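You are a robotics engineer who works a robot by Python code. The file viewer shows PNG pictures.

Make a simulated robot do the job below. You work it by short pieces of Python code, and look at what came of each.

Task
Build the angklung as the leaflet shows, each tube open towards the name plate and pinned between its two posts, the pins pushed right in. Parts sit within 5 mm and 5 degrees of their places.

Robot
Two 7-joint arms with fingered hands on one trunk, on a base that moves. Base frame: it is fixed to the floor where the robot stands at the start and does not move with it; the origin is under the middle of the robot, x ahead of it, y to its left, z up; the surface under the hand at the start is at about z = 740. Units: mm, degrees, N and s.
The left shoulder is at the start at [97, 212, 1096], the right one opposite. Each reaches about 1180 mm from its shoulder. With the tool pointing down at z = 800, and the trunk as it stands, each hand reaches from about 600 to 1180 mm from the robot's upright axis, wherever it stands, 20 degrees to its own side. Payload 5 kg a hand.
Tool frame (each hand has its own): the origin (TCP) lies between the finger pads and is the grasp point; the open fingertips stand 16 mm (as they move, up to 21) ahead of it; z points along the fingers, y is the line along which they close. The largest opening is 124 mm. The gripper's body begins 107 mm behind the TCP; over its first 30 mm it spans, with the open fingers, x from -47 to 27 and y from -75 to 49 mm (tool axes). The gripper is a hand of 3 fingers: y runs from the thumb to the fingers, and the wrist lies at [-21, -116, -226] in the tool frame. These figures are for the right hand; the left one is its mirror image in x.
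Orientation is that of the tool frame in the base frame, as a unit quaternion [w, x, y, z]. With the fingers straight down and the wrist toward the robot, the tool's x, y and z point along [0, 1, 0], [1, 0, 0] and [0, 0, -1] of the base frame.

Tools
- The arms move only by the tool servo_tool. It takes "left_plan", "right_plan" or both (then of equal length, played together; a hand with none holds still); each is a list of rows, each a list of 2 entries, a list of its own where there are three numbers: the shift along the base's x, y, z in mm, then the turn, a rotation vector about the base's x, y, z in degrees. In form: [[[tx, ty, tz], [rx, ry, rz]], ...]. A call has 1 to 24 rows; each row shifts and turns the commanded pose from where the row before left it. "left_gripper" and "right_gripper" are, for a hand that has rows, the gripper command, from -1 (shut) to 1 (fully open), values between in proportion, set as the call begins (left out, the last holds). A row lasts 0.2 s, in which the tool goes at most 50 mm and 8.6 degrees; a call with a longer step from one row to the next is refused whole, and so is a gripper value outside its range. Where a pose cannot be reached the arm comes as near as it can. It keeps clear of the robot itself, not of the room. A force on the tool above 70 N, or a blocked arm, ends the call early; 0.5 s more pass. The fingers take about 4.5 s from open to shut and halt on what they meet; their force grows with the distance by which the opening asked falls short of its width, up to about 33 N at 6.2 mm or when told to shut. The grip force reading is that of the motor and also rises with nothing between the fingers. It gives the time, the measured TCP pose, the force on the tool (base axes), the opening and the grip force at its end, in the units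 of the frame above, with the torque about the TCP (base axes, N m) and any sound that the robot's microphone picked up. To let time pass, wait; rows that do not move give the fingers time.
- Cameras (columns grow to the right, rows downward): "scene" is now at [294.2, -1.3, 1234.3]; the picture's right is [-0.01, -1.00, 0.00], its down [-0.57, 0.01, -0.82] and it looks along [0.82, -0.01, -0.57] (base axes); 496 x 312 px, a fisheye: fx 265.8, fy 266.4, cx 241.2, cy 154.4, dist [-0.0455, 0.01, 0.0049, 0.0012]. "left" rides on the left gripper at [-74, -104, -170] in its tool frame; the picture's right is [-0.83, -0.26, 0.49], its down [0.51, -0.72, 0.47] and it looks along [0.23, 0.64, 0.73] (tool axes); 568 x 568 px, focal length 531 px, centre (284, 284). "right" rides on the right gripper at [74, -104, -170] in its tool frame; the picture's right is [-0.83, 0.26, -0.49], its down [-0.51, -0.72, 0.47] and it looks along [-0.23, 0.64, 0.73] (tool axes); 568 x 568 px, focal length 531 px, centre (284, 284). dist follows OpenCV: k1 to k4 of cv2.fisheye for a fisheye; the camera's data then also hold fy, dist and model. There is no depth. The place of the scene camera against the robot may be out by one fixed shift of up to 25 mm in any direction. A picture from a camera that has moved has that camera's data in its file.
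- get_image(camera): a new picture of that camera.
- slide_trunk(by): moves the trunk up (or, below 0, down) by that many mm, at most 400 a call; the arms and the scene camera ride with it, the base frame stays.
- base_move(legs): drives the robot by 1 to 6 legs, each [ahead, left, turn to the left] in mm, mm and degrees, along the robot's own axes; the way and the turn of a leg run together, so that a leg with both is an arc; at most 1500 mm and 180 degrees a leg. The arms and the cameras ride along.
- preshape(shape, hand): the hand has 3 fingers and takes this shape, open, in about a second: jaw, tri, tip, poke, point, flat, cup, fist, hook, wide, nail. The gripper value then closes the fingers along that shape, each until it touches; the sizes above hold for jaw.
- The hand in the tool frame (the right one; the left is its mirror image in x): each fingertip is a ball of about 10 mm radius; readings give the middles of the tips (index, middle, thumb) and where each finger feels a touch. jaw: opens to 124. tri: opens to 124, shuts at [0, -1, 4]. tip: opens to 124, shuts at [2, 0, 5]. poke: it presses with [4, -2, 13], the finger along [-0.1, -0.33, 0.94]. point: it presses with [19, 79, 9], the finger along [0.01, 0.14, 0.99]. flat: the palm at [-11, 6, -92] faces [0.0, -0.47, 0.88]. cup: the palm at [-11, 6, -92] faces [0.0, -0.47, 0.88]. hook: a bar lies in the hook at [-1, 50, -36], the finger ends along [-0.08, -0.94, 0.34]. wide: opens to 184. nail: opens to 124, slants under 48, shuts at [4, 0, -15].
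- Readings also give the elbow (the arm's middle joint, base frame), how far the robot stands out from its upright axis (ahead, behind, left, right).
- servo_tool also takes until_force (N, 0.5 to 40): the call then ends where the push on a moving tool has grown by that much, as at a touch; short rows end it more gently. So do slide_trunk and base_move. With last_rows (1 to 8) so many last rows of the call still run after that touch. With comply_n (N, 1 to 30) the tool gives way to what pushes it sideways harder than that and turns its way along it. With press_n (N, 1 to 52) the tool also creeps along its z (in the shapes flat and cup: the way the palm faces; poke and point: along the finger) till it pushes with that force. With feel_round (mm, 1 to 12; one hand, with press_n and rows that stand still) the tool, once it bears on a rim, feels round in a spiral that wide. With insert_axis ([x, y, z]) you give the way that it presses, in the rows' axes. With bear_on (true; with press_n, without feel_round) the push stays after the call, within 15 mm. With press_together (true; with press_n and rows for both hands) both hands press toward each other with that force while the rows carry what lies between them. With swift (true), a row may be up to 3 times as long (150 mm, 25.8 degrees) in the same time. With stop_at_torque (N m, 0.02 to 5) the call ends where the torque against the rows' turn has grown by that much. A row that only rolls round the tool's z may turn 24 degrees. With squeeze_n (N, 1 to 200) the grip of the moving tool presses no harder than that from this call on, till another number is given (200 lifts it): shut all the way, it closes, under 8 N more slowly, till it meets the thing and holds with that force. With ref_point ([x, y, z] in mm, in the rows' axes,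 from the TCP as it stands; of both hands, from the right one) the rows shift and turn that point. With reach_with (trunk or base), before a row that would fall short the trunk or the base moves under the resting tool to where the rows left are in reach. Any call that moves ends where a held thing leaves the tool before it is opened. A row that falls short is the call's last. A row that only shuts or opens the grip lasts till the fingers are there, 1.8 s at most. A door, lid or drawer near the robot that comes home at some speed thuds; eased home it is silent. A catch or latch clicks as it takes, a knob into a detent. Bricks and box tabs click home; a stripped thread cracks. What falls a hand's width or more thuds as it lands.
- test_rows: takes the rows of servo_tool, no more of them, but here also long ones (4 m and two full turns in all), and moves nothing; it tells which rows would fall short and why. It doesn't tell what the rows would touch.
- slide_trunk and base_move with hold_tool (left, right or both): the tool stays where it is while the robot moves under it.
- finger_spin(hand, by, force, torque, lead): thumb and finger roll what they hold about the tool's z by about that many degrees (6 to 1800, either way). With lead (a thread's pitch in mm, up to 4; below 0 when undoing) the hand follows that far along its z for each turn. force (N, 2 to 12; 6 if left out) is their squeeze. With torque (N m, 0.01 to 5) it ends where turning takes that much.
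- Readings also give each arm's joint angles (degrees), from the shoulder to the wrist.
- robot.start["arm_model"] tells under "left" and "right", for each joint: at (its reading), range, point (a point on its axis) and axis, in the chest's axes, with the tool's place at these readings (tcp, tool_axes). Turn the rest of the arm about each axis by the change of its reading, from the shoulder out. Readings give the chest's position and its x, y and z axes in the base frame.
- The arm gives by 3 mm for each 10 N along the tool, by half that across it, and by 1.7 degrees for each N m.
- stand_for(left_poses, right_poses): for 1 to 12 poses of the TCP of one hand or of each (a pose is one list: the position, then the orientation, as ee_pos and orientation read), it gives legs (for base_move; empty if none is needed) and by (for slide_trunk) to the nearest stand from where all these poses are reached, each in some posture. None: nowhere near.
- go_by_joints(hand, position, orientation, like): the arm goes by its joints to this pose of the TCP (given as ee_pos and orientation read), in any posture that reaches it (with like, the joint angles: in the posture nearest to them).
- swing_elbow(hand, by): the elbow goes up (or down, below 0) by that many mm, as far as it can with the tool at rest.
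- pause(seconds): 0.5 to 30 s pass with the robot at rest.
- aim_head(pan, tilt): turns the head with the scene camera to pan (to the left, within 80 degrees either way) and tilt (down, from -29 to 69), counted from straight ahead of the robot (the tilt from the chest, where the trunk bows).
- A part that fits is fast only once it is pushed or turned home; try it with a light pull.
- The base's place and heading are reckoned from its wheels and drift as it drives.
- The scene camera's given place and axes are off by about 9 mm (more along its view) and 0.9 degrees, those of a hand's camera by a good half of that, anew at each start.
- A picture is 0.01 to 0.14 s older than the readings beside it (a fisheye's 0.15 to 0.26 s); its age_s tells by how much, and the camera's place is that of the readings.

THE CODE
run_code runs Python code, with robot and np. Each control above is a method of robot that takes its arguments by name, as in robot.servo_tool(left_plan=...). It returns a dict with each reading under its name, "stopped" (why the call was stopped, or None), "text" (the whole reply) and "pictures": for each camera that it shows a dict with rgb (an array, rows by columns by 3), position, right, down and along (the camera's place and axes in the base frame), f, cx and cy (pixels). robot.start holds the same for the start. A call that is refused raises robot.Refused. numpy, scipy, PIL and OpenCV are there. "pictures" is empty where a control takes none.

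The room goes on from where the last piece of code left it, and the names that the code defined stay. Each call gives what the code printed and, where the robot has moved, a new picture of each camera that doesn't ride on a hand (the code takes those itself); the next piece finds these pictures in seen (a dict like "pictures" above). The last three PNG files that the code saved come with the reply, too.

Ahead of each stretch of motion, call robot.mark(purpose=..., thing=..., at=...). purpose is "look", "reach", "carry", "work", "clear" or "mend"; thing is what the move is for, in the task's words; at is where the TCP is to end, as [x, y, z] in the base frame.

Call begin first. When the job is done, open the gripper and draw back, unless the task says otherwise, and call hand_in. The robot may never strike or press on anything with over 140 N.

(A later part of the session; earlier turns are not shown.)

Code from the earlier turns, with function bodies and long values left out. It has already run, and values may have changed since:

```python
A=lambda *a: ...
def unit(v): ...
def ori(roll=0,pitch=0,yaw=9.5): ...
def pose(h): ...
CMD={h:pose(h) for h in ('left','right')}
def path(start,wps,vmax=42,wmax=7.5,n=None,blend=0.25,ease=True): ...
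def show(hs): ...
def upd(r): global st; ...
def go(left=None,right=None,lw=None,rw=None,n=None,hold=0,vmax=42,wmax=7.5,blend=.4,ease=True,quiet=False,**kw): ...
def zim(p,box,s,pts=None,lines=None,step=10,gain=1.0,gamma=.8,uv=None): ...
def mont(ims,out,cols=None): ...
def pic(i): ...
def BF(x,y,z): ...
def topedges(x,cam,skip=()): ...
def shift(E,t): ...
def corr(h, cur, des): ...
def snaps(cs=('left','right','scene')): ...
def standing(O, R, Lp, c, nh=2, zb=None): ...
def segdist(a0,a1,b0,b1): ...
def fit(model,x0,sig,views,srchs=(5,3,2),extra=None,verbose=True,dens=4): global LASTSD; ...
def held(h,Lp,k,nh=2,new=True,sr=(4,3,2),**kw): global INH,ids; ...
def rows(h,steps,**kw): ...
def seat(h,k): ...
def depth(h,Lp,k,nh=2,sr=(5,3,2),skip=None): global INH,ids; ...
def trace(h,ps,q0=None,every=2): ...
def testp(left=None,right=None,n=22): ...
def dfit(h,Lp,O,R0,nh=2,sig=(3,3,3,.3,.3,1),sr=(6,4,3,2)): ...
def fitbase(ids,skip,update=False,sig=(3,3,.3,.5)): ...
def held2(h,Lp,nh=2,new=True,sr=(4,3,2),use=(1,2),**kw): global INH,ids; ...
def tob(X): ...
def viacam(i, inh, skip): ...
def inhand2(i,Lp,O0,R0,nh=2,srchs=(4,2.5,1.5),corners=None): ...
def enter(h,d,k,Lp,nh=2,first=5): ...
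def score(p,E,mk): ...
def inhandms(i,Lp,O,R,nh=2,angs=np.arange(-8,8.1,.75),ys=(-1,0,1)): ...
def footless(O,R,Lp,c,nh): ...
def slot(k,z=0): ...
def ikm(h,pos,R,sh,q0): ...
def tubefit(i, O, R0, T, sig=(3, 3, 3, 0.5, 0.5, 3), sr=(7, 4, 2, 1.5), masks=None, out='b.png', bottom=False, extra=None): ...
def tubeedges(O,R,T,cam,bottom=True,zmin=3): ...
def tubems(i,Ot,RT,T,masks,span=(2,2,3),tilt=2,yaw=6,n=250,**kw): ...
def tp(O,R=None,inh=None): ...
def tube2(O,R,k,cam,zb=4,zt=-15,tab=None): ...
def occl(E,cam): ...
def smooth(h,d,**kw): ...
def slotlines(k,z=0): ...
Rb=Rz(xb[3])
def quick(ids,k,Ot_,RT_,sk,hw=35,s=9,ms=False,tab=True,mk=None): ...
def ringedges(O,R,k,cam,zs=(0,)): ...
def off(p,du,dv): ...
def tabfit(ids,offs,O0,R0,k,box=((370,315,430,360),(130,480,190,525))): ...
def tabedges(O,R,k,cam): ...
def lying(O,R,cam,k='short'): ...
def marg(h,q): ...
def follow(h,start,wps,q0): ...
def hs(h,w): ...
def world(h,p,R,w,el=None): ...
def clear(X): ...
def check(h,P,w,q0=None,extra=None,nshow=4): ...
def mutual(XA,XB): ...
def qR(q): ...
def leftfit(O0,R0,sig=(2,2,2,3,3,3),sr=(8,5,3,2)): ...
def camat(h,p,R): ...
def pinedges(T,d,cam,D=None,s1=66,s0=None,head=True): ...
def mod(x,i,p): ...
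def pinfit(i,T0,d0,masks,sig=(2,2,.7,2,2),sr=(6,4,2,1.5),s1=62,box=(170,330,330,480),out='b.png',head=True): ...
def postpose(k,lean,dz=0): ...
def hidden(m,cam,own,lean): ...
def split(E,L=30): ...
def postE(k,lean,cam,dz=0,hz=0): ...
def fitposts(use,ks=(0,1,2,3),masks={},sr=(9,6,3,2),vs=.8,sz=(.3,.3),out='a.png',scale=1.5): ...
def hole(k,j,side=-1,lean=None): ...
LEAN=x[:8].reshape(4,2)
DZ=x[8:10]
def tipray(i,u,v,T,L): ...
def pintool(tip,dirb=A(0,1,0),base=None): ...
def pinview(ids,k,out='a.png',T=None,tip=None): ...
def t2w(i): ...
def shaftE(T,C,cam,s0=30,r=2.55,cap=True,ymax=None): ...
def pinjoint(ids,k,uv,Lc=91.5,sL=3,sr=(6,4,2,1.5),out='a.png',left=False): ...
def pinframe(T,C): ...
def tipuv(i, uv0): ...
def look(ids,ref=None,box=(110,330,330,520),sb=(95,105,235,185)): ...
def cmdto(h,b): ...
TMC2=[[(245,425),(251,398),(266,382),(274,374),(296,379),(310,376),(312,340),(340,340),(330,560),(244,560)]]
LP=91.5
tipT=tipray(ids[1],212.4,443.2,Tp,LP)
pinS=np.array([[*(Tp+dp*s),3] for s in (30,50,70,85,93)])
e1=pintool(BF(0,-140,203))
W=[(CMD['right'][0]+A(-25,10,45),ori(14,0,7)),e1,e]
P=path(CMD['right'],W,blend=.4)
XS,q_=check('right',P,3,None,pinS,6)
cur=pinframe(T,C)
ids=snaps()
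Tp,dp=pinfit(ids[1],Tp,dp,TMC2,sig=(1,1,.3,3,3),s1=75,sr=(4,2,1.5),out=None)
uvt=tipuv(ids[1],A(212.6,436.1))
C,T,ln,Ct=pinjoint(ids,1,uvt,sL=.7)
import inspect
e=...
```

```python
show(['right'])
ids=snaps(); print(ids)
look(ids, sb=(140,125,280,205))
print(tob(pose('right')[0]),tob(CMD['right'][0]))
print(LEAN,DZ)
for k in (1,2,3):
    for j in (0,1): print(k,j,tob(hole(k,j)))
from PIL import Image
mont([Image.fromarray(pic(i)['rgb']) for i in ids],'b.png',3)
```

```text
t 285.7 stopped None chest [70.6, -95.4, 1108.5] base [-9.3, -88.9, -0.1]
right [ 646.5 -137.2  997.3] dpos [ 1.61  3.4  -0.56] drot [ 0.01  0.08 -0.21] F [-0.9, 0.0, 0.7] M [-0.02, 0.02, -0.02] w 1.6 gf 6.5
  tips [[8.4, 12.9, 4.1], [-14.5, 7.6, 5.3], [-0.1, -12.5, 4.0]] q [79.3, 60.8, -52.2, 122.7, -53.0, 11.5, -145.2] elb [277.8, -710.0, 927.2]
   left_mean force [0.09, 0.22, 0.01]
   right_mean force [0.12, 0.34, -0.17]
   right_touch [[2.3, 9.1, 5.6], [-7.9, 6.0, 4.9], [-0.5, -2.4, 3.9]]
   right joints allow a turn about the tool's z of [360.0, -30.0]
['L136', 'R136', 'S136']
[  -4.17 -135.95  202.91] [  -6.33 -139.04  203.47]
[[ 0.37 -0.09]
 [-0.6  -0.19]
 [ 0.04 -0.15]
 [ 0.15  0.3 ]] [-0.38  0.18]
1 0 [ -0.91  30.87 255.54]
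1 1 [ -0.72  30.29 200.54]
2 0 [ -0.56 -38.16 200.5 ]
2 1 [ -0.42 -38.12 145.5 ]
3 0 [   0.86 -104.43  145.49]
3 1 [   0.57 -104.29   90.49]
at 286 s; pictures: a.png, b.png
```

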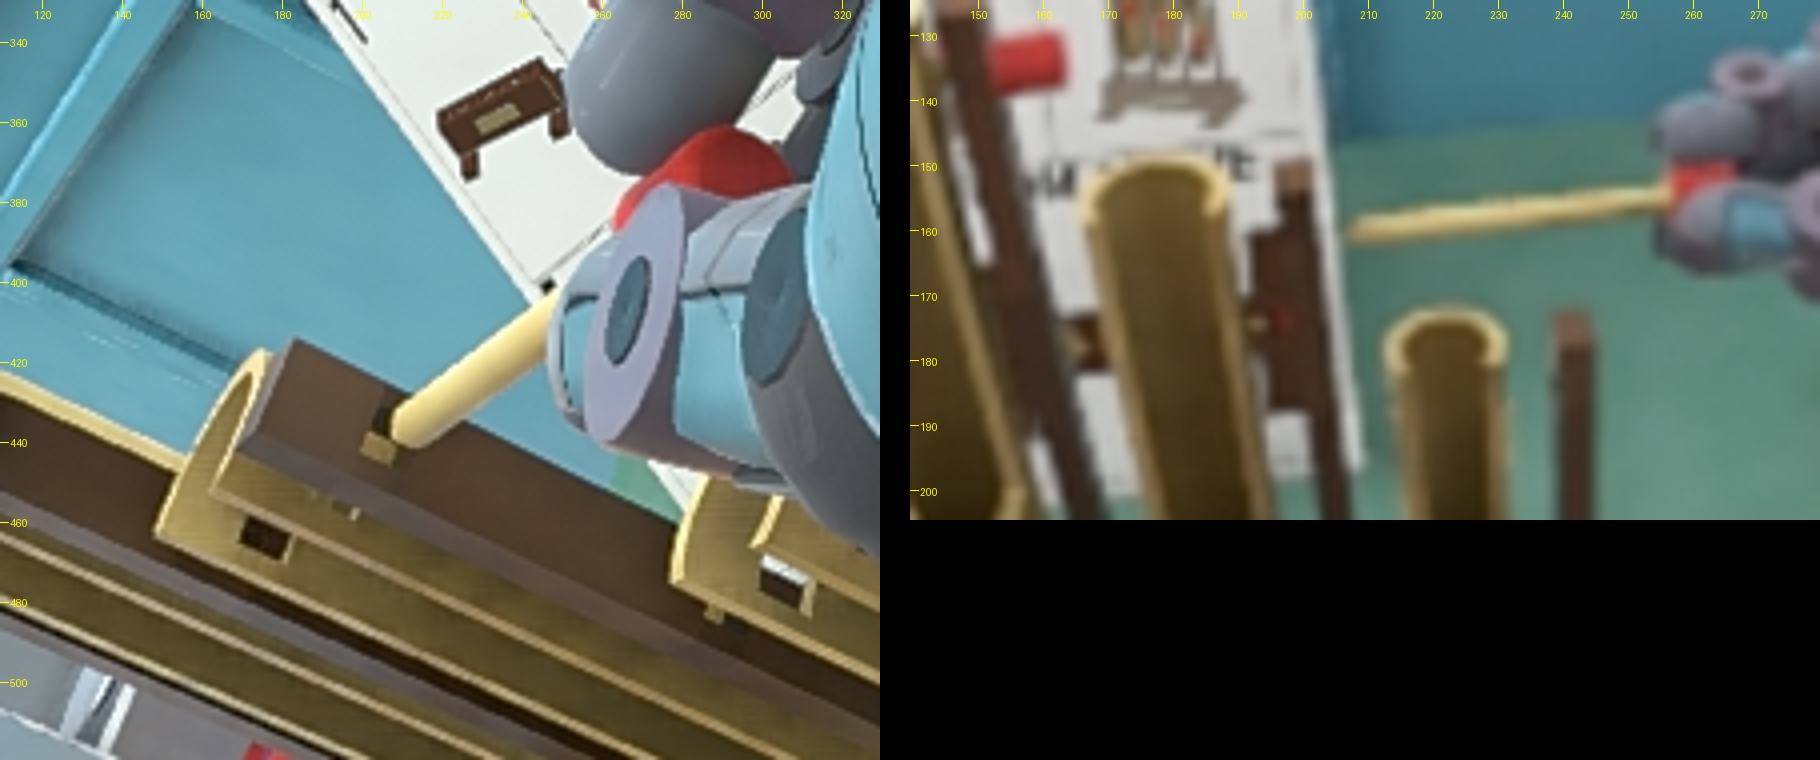

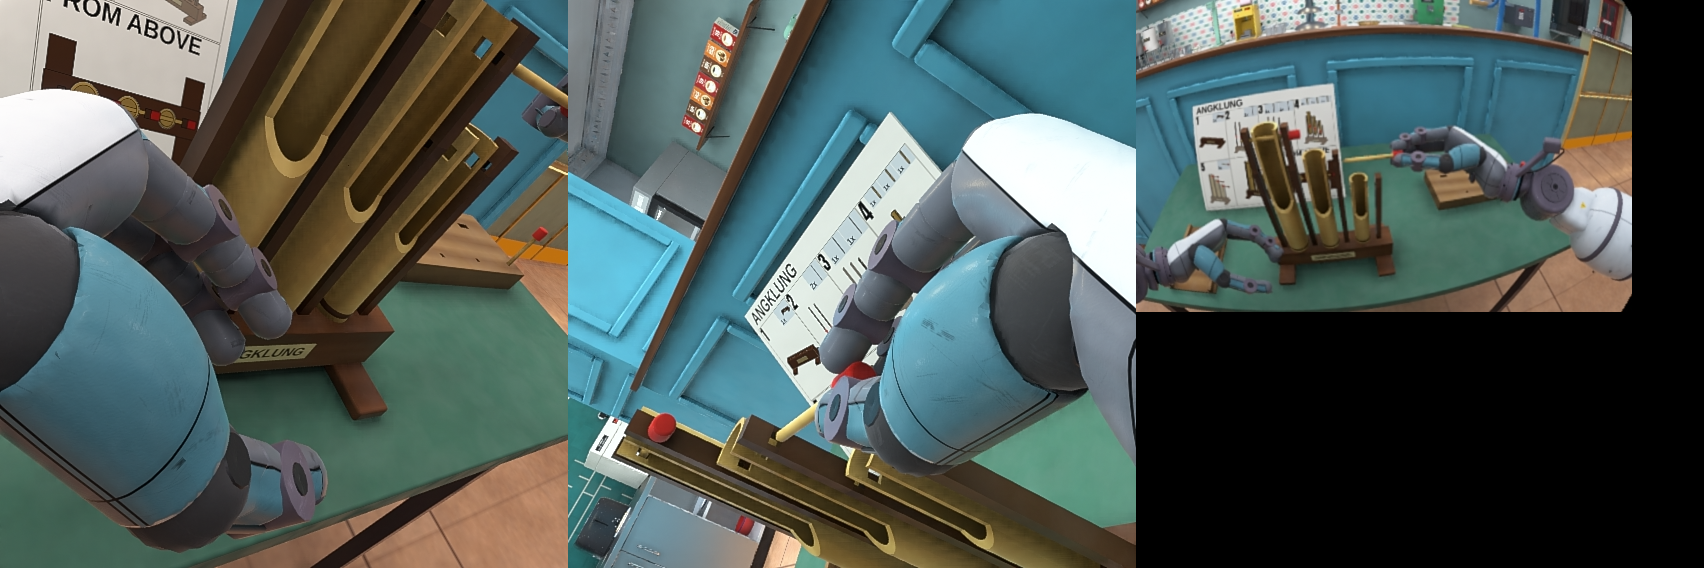

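```python
robot.mark(purpose='work',thing='second pin',at=BF(-3.5,-52,203).round(0).tolist())
r=rows('right',[Rb@A(.2,1.5,.17)]*3+[Rb@A(0,1.5,0)]*5+[A(0,0,0)]*2,until_force=2)
print(tob(pose('right')[0]))
ids=snaps(); look(ids, sb=(140,125,280,205))
```

```text
t 287.9 stopped None chest [70.6, -95.3, 1108.5] base [-9.3, -88.9, -0.1]
right [ 644.6 -125.2  997.9] dpos [ 1.12  3.47 -0.47] drot [-0.1   0.07 -0.32] F [-0.1, -0.3, 0.2] M [-0.02, 0.02, 0.0] w 1.6 gf 6.9
  tips [[8.4, 12.9, 4.1], [-14.5, 7.6, 5.3], [-0.1, -12.5, 4.0]] q [82.4, 60.6, -55.9, 123.2, -55.1, 9.3, -142.8] elb [288.2, -710.8, 933.0]
   left_mean force [-0.25, -0.08, -0.28]
   right_mean force [0.0, 0.2, -0.22]
   right_touch [[3.5, 9.1, 4.5], [-7.1, 6.2, 5.0], [-1.7, -3.1, 3.6]]
   right joints allow a turn about the tool's z of [360.0, -30.0]
[  -4.05 -123.8   203.51]
at 288 s; pictures: scene, a.png
```

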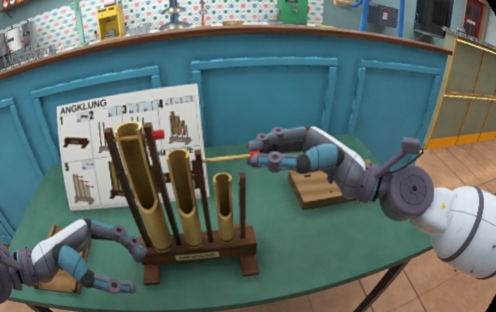

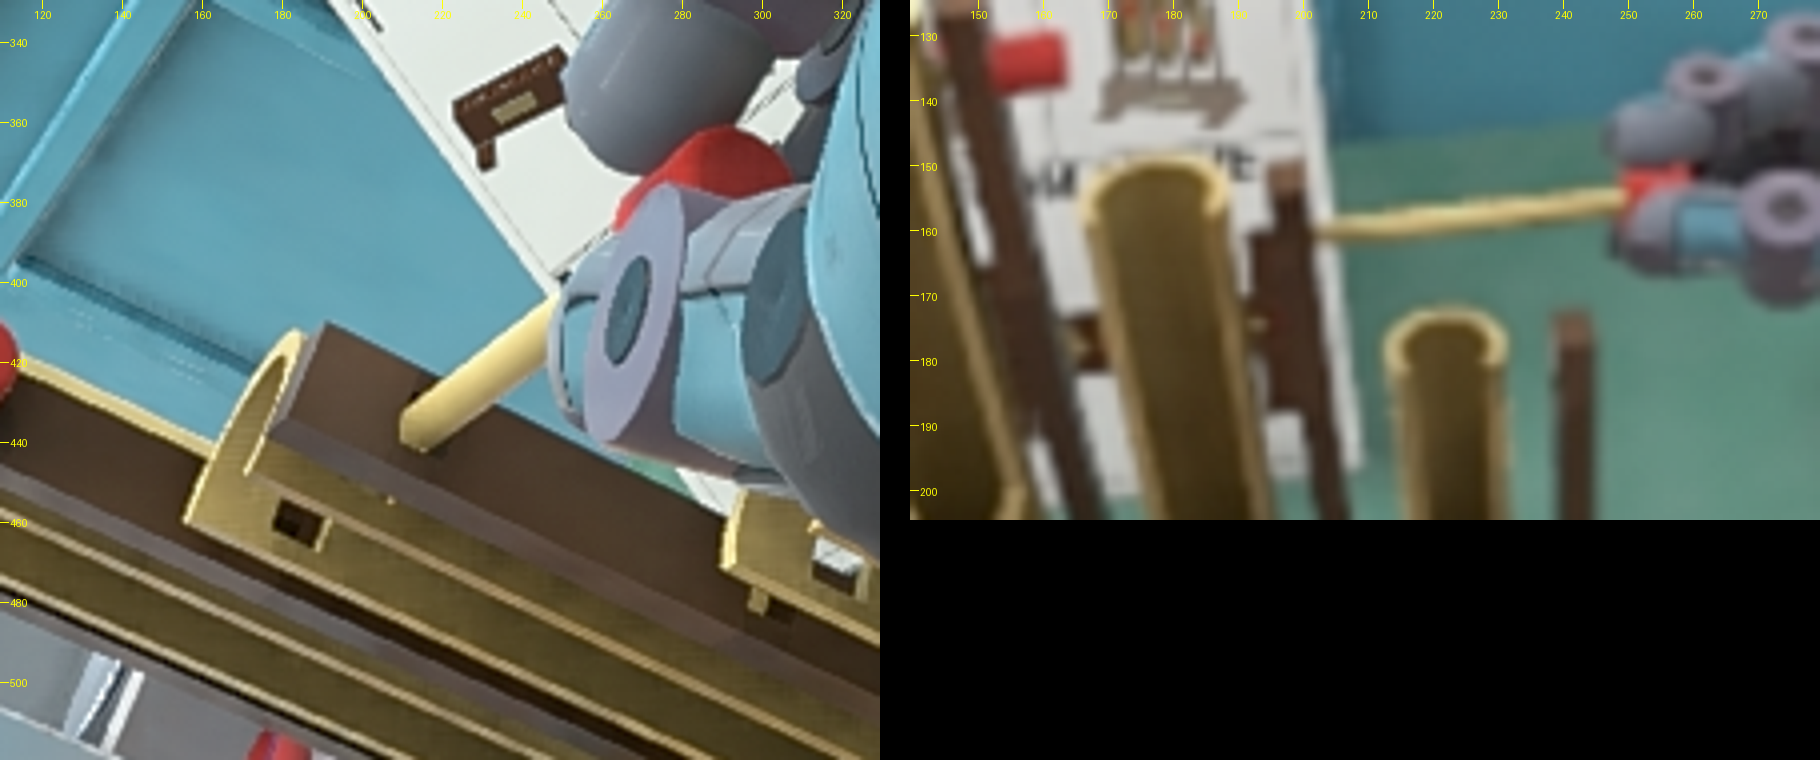

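```python
r=rows('right',[Rb@A(.15,1.6,-.05)]*4+[Rb@A(0,1.6,0)]*13+[A(0,0,0)]*2,until_force=2)
print(tob(pose('right')[0]))
ids=snaps(); look(ids, sb=(140,125,280,205))
zim(pic(ids[0]),(400,0,568,130),6).save('b.png')
```

```text
t 291.9 stopped None chest [70.7, -95.3, 1108.5] base [-9.3, -88.9, -0.1]
right [641.6 -97.9 997.5] dpos [ 2.04  3.85 -0.67] drot [-0.1   0.07 -0.32] F [-0.3, -0.2, -0.6] M [-0.03, 0.02, -0.01] w 1.6 gf 6.5
  tips [[8.4, 12.9, 4.1], [-14.5, 7.6, 5.3], [-0.1, -12.5, 4.0]] q [90.4, 59.8, -65.8, 124.0, -58.9, 4.0, -138.0] elb [315.9, -703.4, 956.1]
   left_mean force [0.01, 0.16, -0.48]
   right_mean force [0.12, 0.1, 0.17]
   right_touch [[3.2, 8.7, 4.5], [-8.1, 6.8, 4.6], [-1.0, -3.5, 4.2]]
   right joints allow a turn about the tool's z of [360.0, -30.0]
[ -2.47 -96.38 203.11]
at 292 s; pictures: scene, a.png, b.png
```

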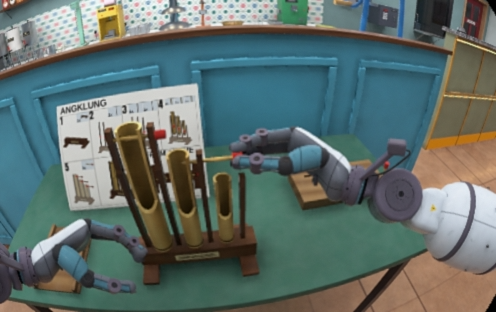

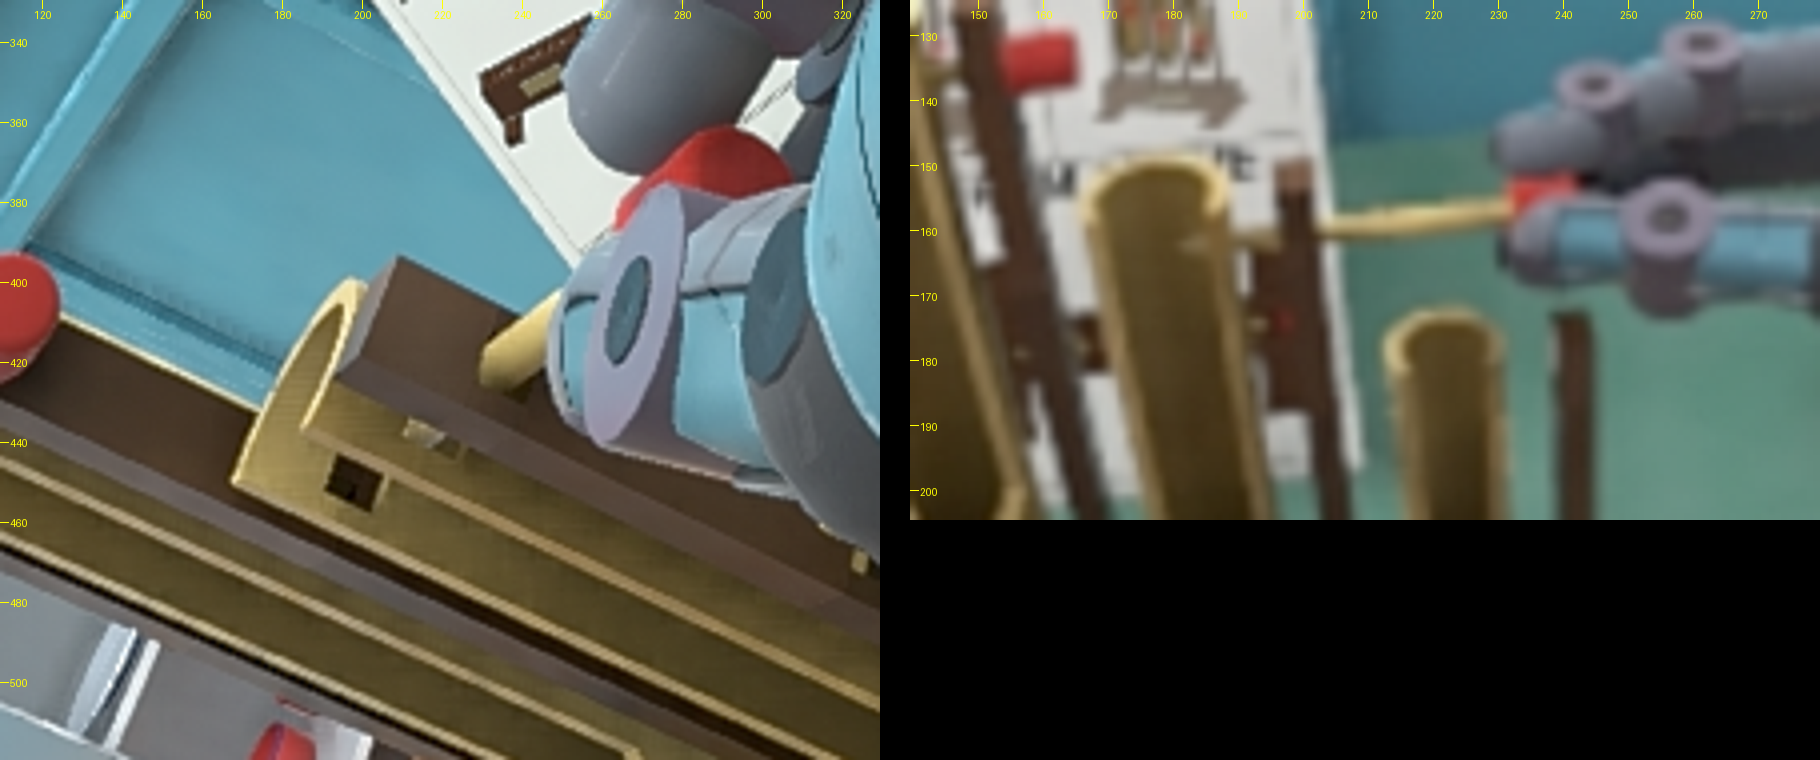

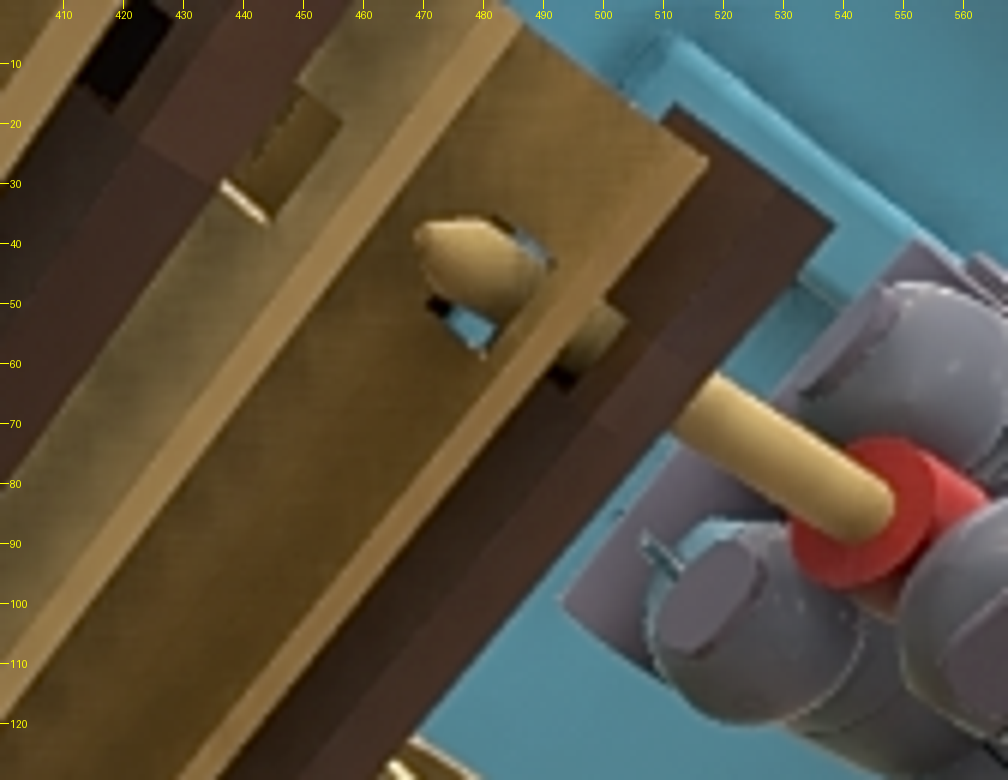

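```python
mont([zim(pic(i),(95,110,275,295),5) for i in ('S137','S138')],'a.png',2)
mont([zim(pic(i),(160,0,568,430),2.2) for i in ('L137','L138')],'b.png',2)
```

```text
at 292 s; pictures: a.png, b.png
```

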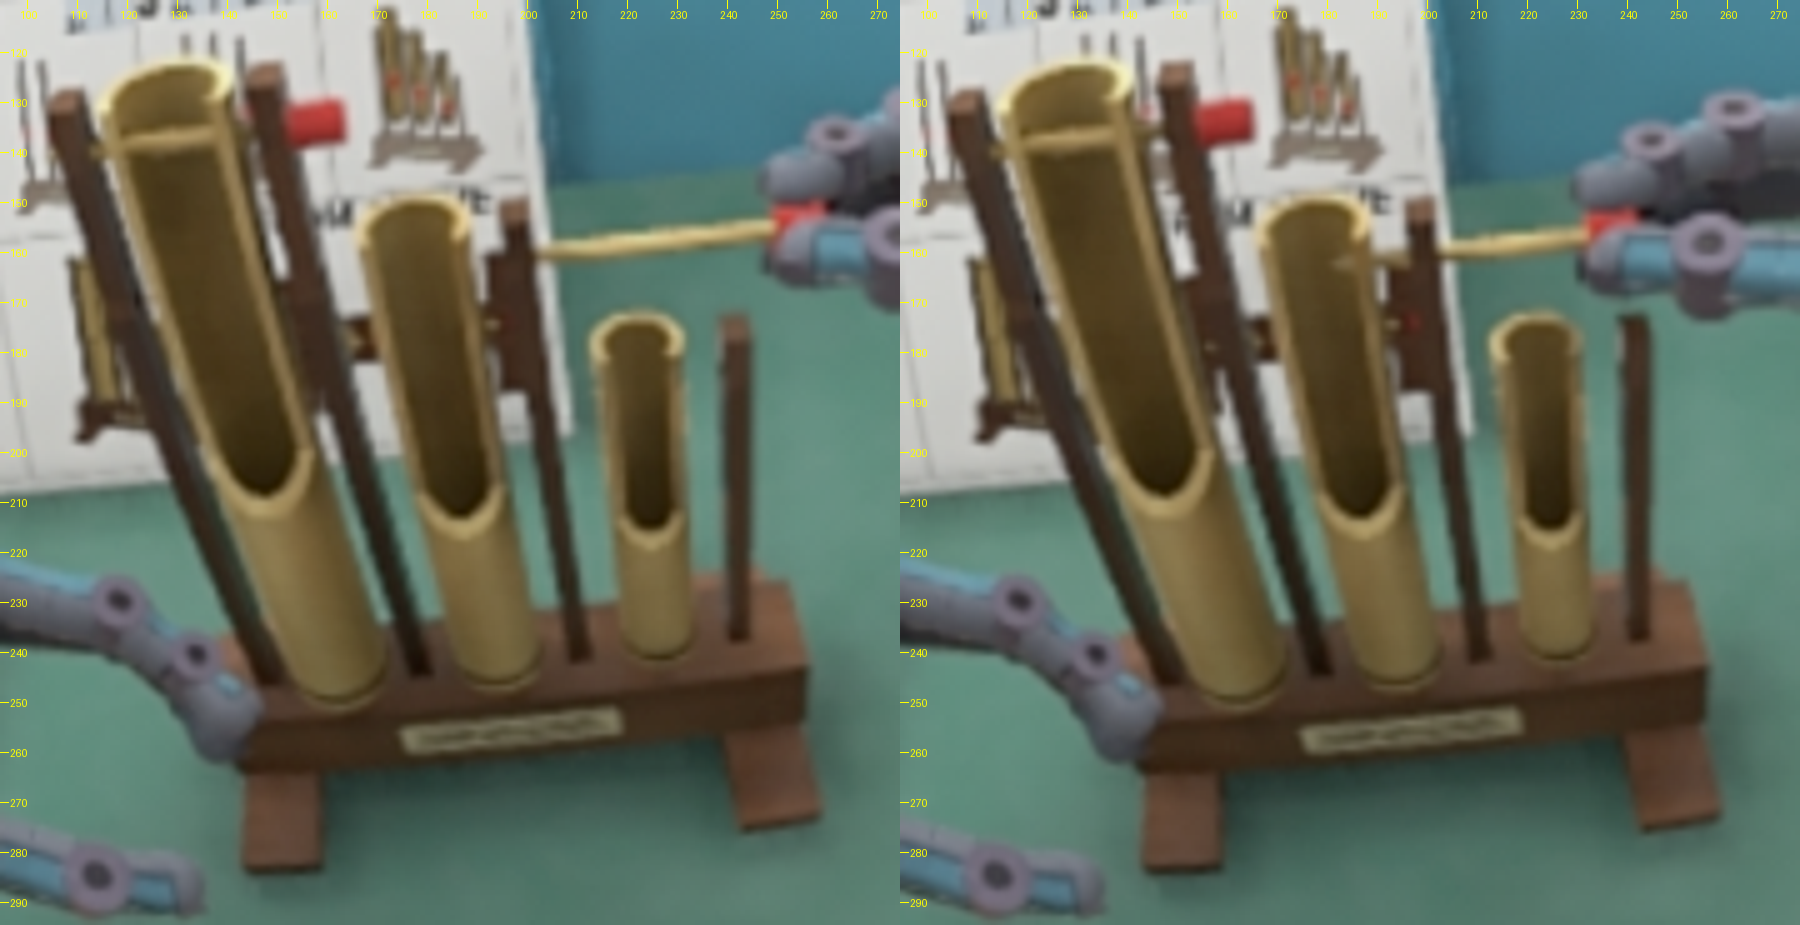

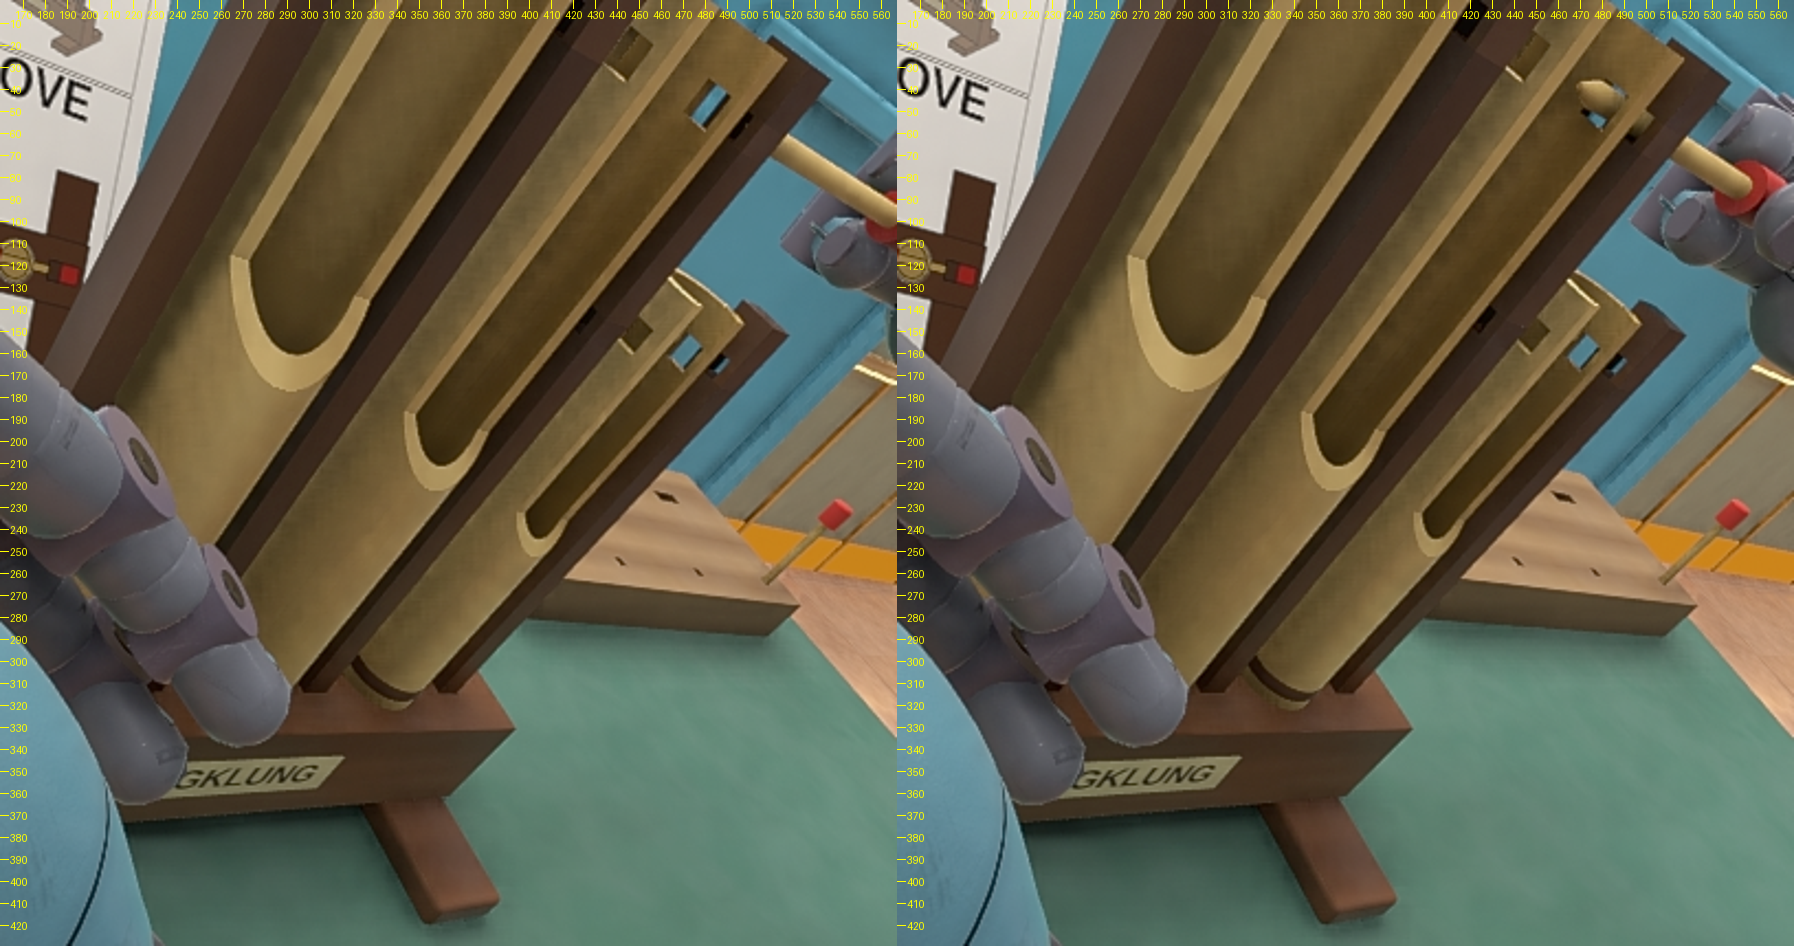

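```python
LEAN0=LEAN.copy(); LEAN[1]=[0,-.19]
mk={'L138':[[(490,100),(530,40),(568,30),(568,190),(540,140)]],'S138':[[(226,120),(300,120),(300,176),(226,176)]]}
x=fitposts(['L138','R138','S138'],masks=mk,sr=(6,4,3,2))
ln=x[:8].reshape(4,2)
for k in (1,2,3):
    for j in (0,1): print(k,j,tob(hole(k,j,lean=ln)))
mont([zim(pic('R138'),(180,400,260,470),11),zim(pic('L138'),(455,20,560,105),9)],'b.png',2)
```

```text
n,med [(1145, 0.4), (913, 0.45), (525, 0.5)]
 n,med [(1092, 0.37), (826, 0.29), (503, 0.44)]
lean [[0.95, 0.59], [0.26, -0.05], [0.04, 0.06], [-0.14, 0.25]] dz,hz [-1.81 -0.06] shifts [-1.93  2.09  2.92  0.76  0.67  2.56 -1.92 -0.45  1.37]
1 0 [ -0.22  26.75 255.48]
1 1 [ -0.18  27.   200.48]
2 0 [  0.23 -38.14 200.5 ]
2 1 [  0.17 -38.1  145.5 ]
3 0 [   0.7  -103.59  145.52]
3 1 [   0.47 -103.73   90.52]
at 292 s; pictures: a.png, b.png
```

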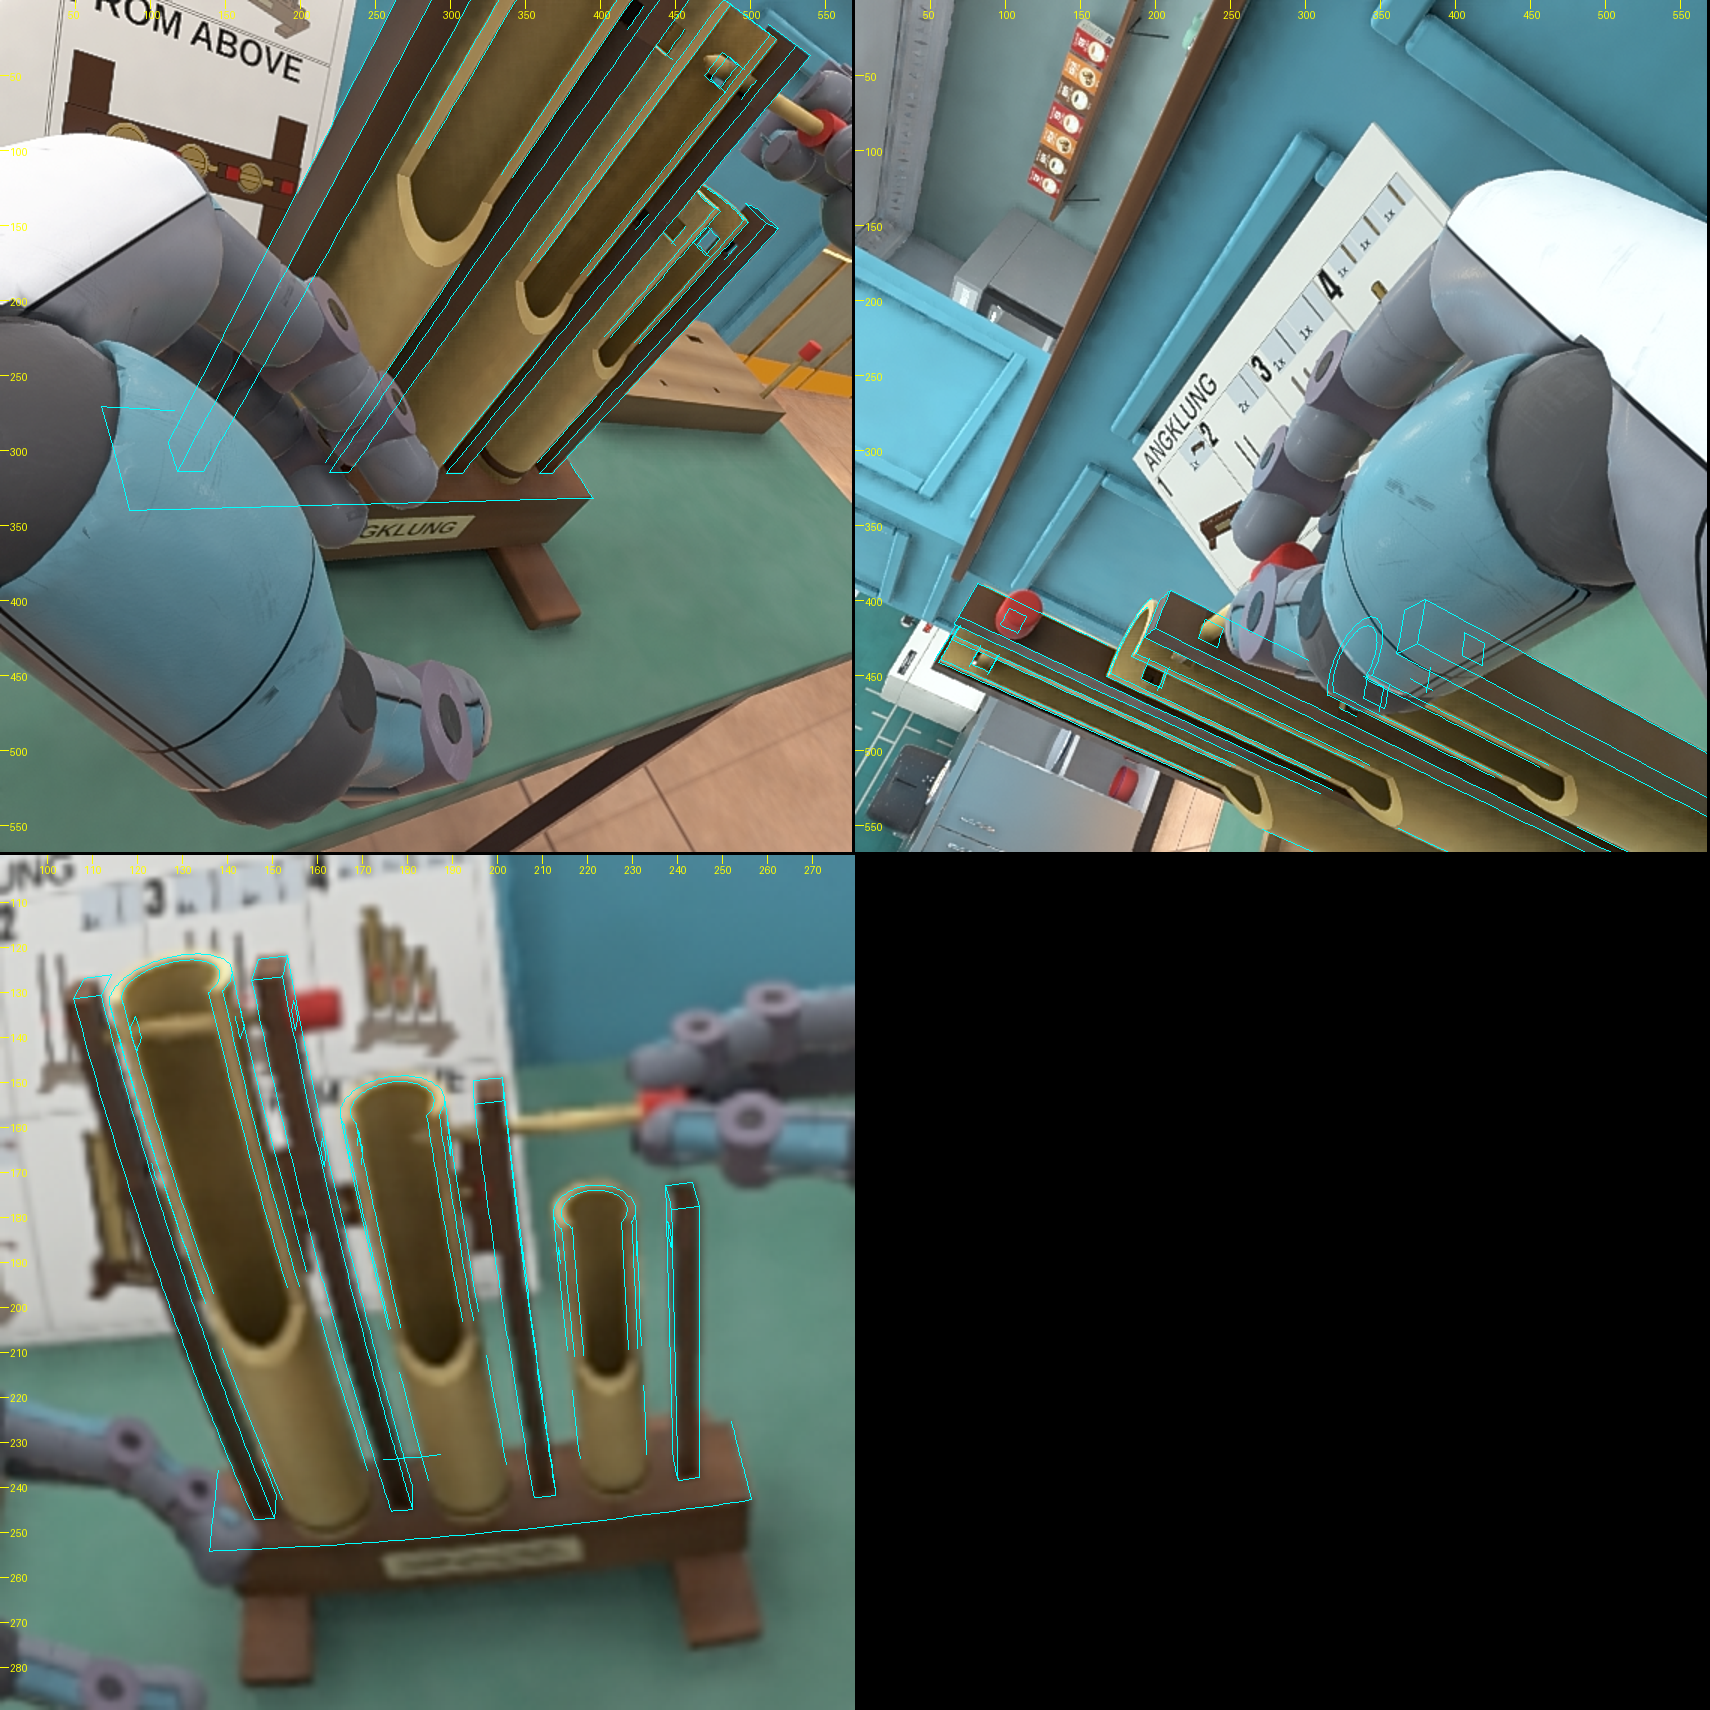

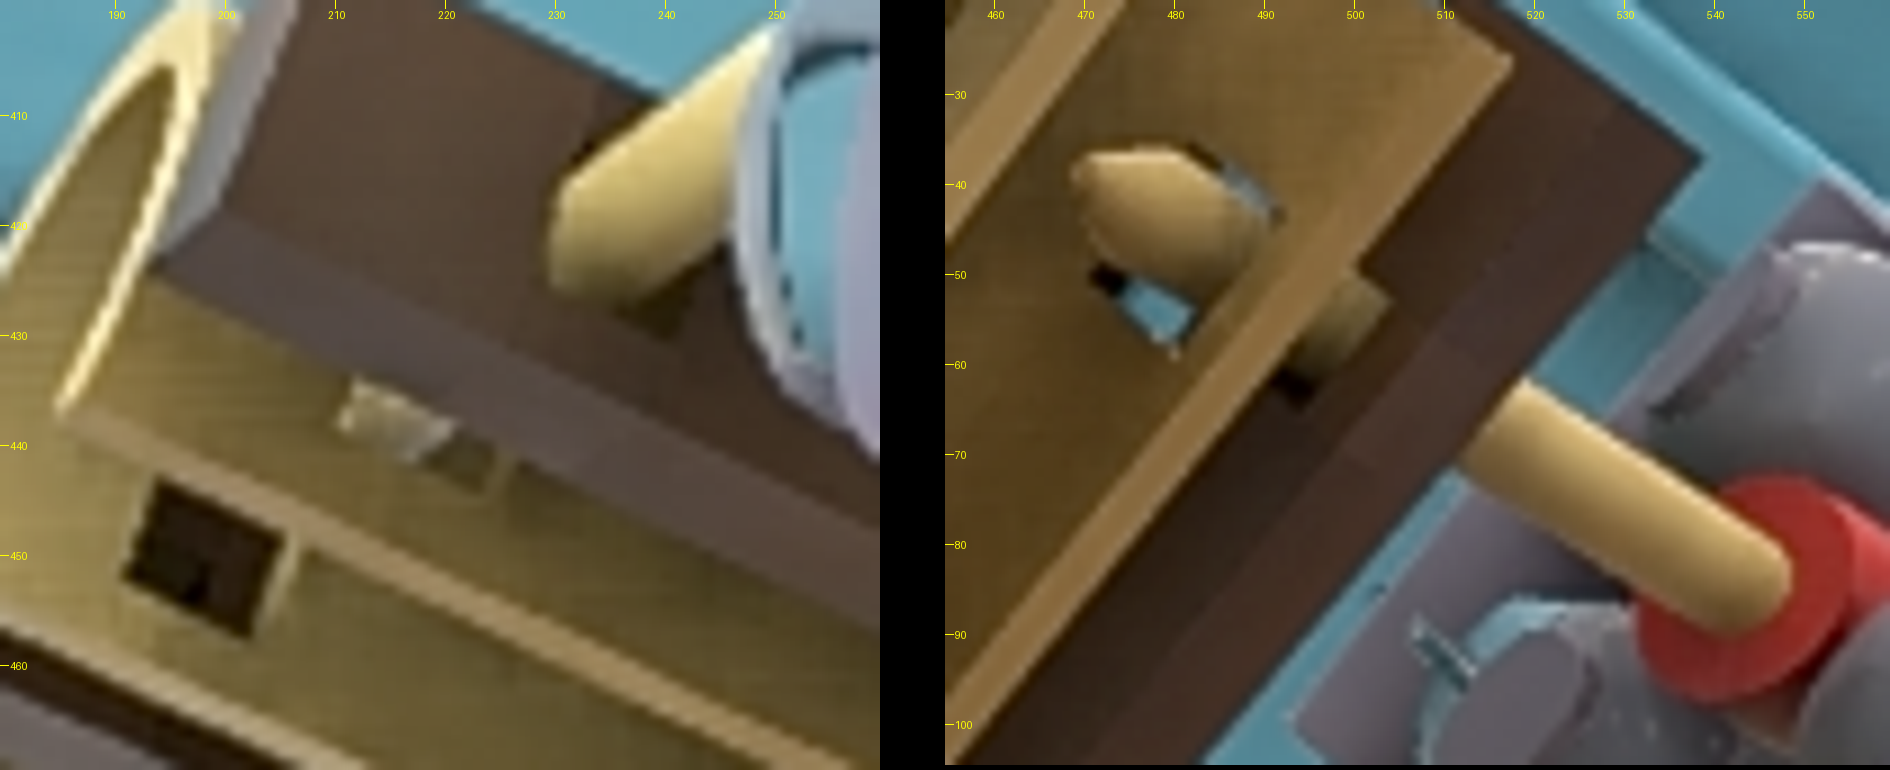

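```python
LEAN[1]=[.2,-.08]; LEAN[2]=[.1,0.0]; LEAN[3]=[0,.27]
r=rows('right',[Rb@A(-.05,1.6,-.17)]*4+[Rb@A(-.03,1.6,0)]*13+[A(0,0,0)]*2,until_force=2)
print(tob(pose('right')[0]))
ids=snaps(); look(ids, sb=(140,125,280,205))
zim(pic(ids[0]),(400,0,568,130),6).save('b.png')
```

```text
t 295.9 stopped None chest [70.6, -95.3, 1108.5] base [-9.3, -88.9, -0.1]
right [635.5 -72.1 996.4] dpos [ 1.04  2.92 -1.09] drot [-0.05  0.13 -0.27] F [-0.2, -0.1, -0.9] M [0.01, 0.0, 0.02] w 1.6 gf 6.6
  tips [[8.4, 12.9, 4.1], [-14.5, 7.6, 5.3], [-0.1, -12.5, 4.0]] q [100.5, 58.9, -78.3, 125.0, -59.0, -2.7, -136.3] elb [340.3, -697.6, 987.3]
   left_mean force [0.05, -0.25, 0.05]
   right_mean force [0.29, -0.12, 0.25]
   right_touch [[2.8, 9.1, 5.3], [-7.5, 5.6, 4.4], [-1.4, -2.5, 4.0]]
   right joints allow a turn about the tool's z of [360.0, 0.0]
[ -4.2  -69.93 202.01]
at 296 s; pictures: scene, a.png, b.png
```

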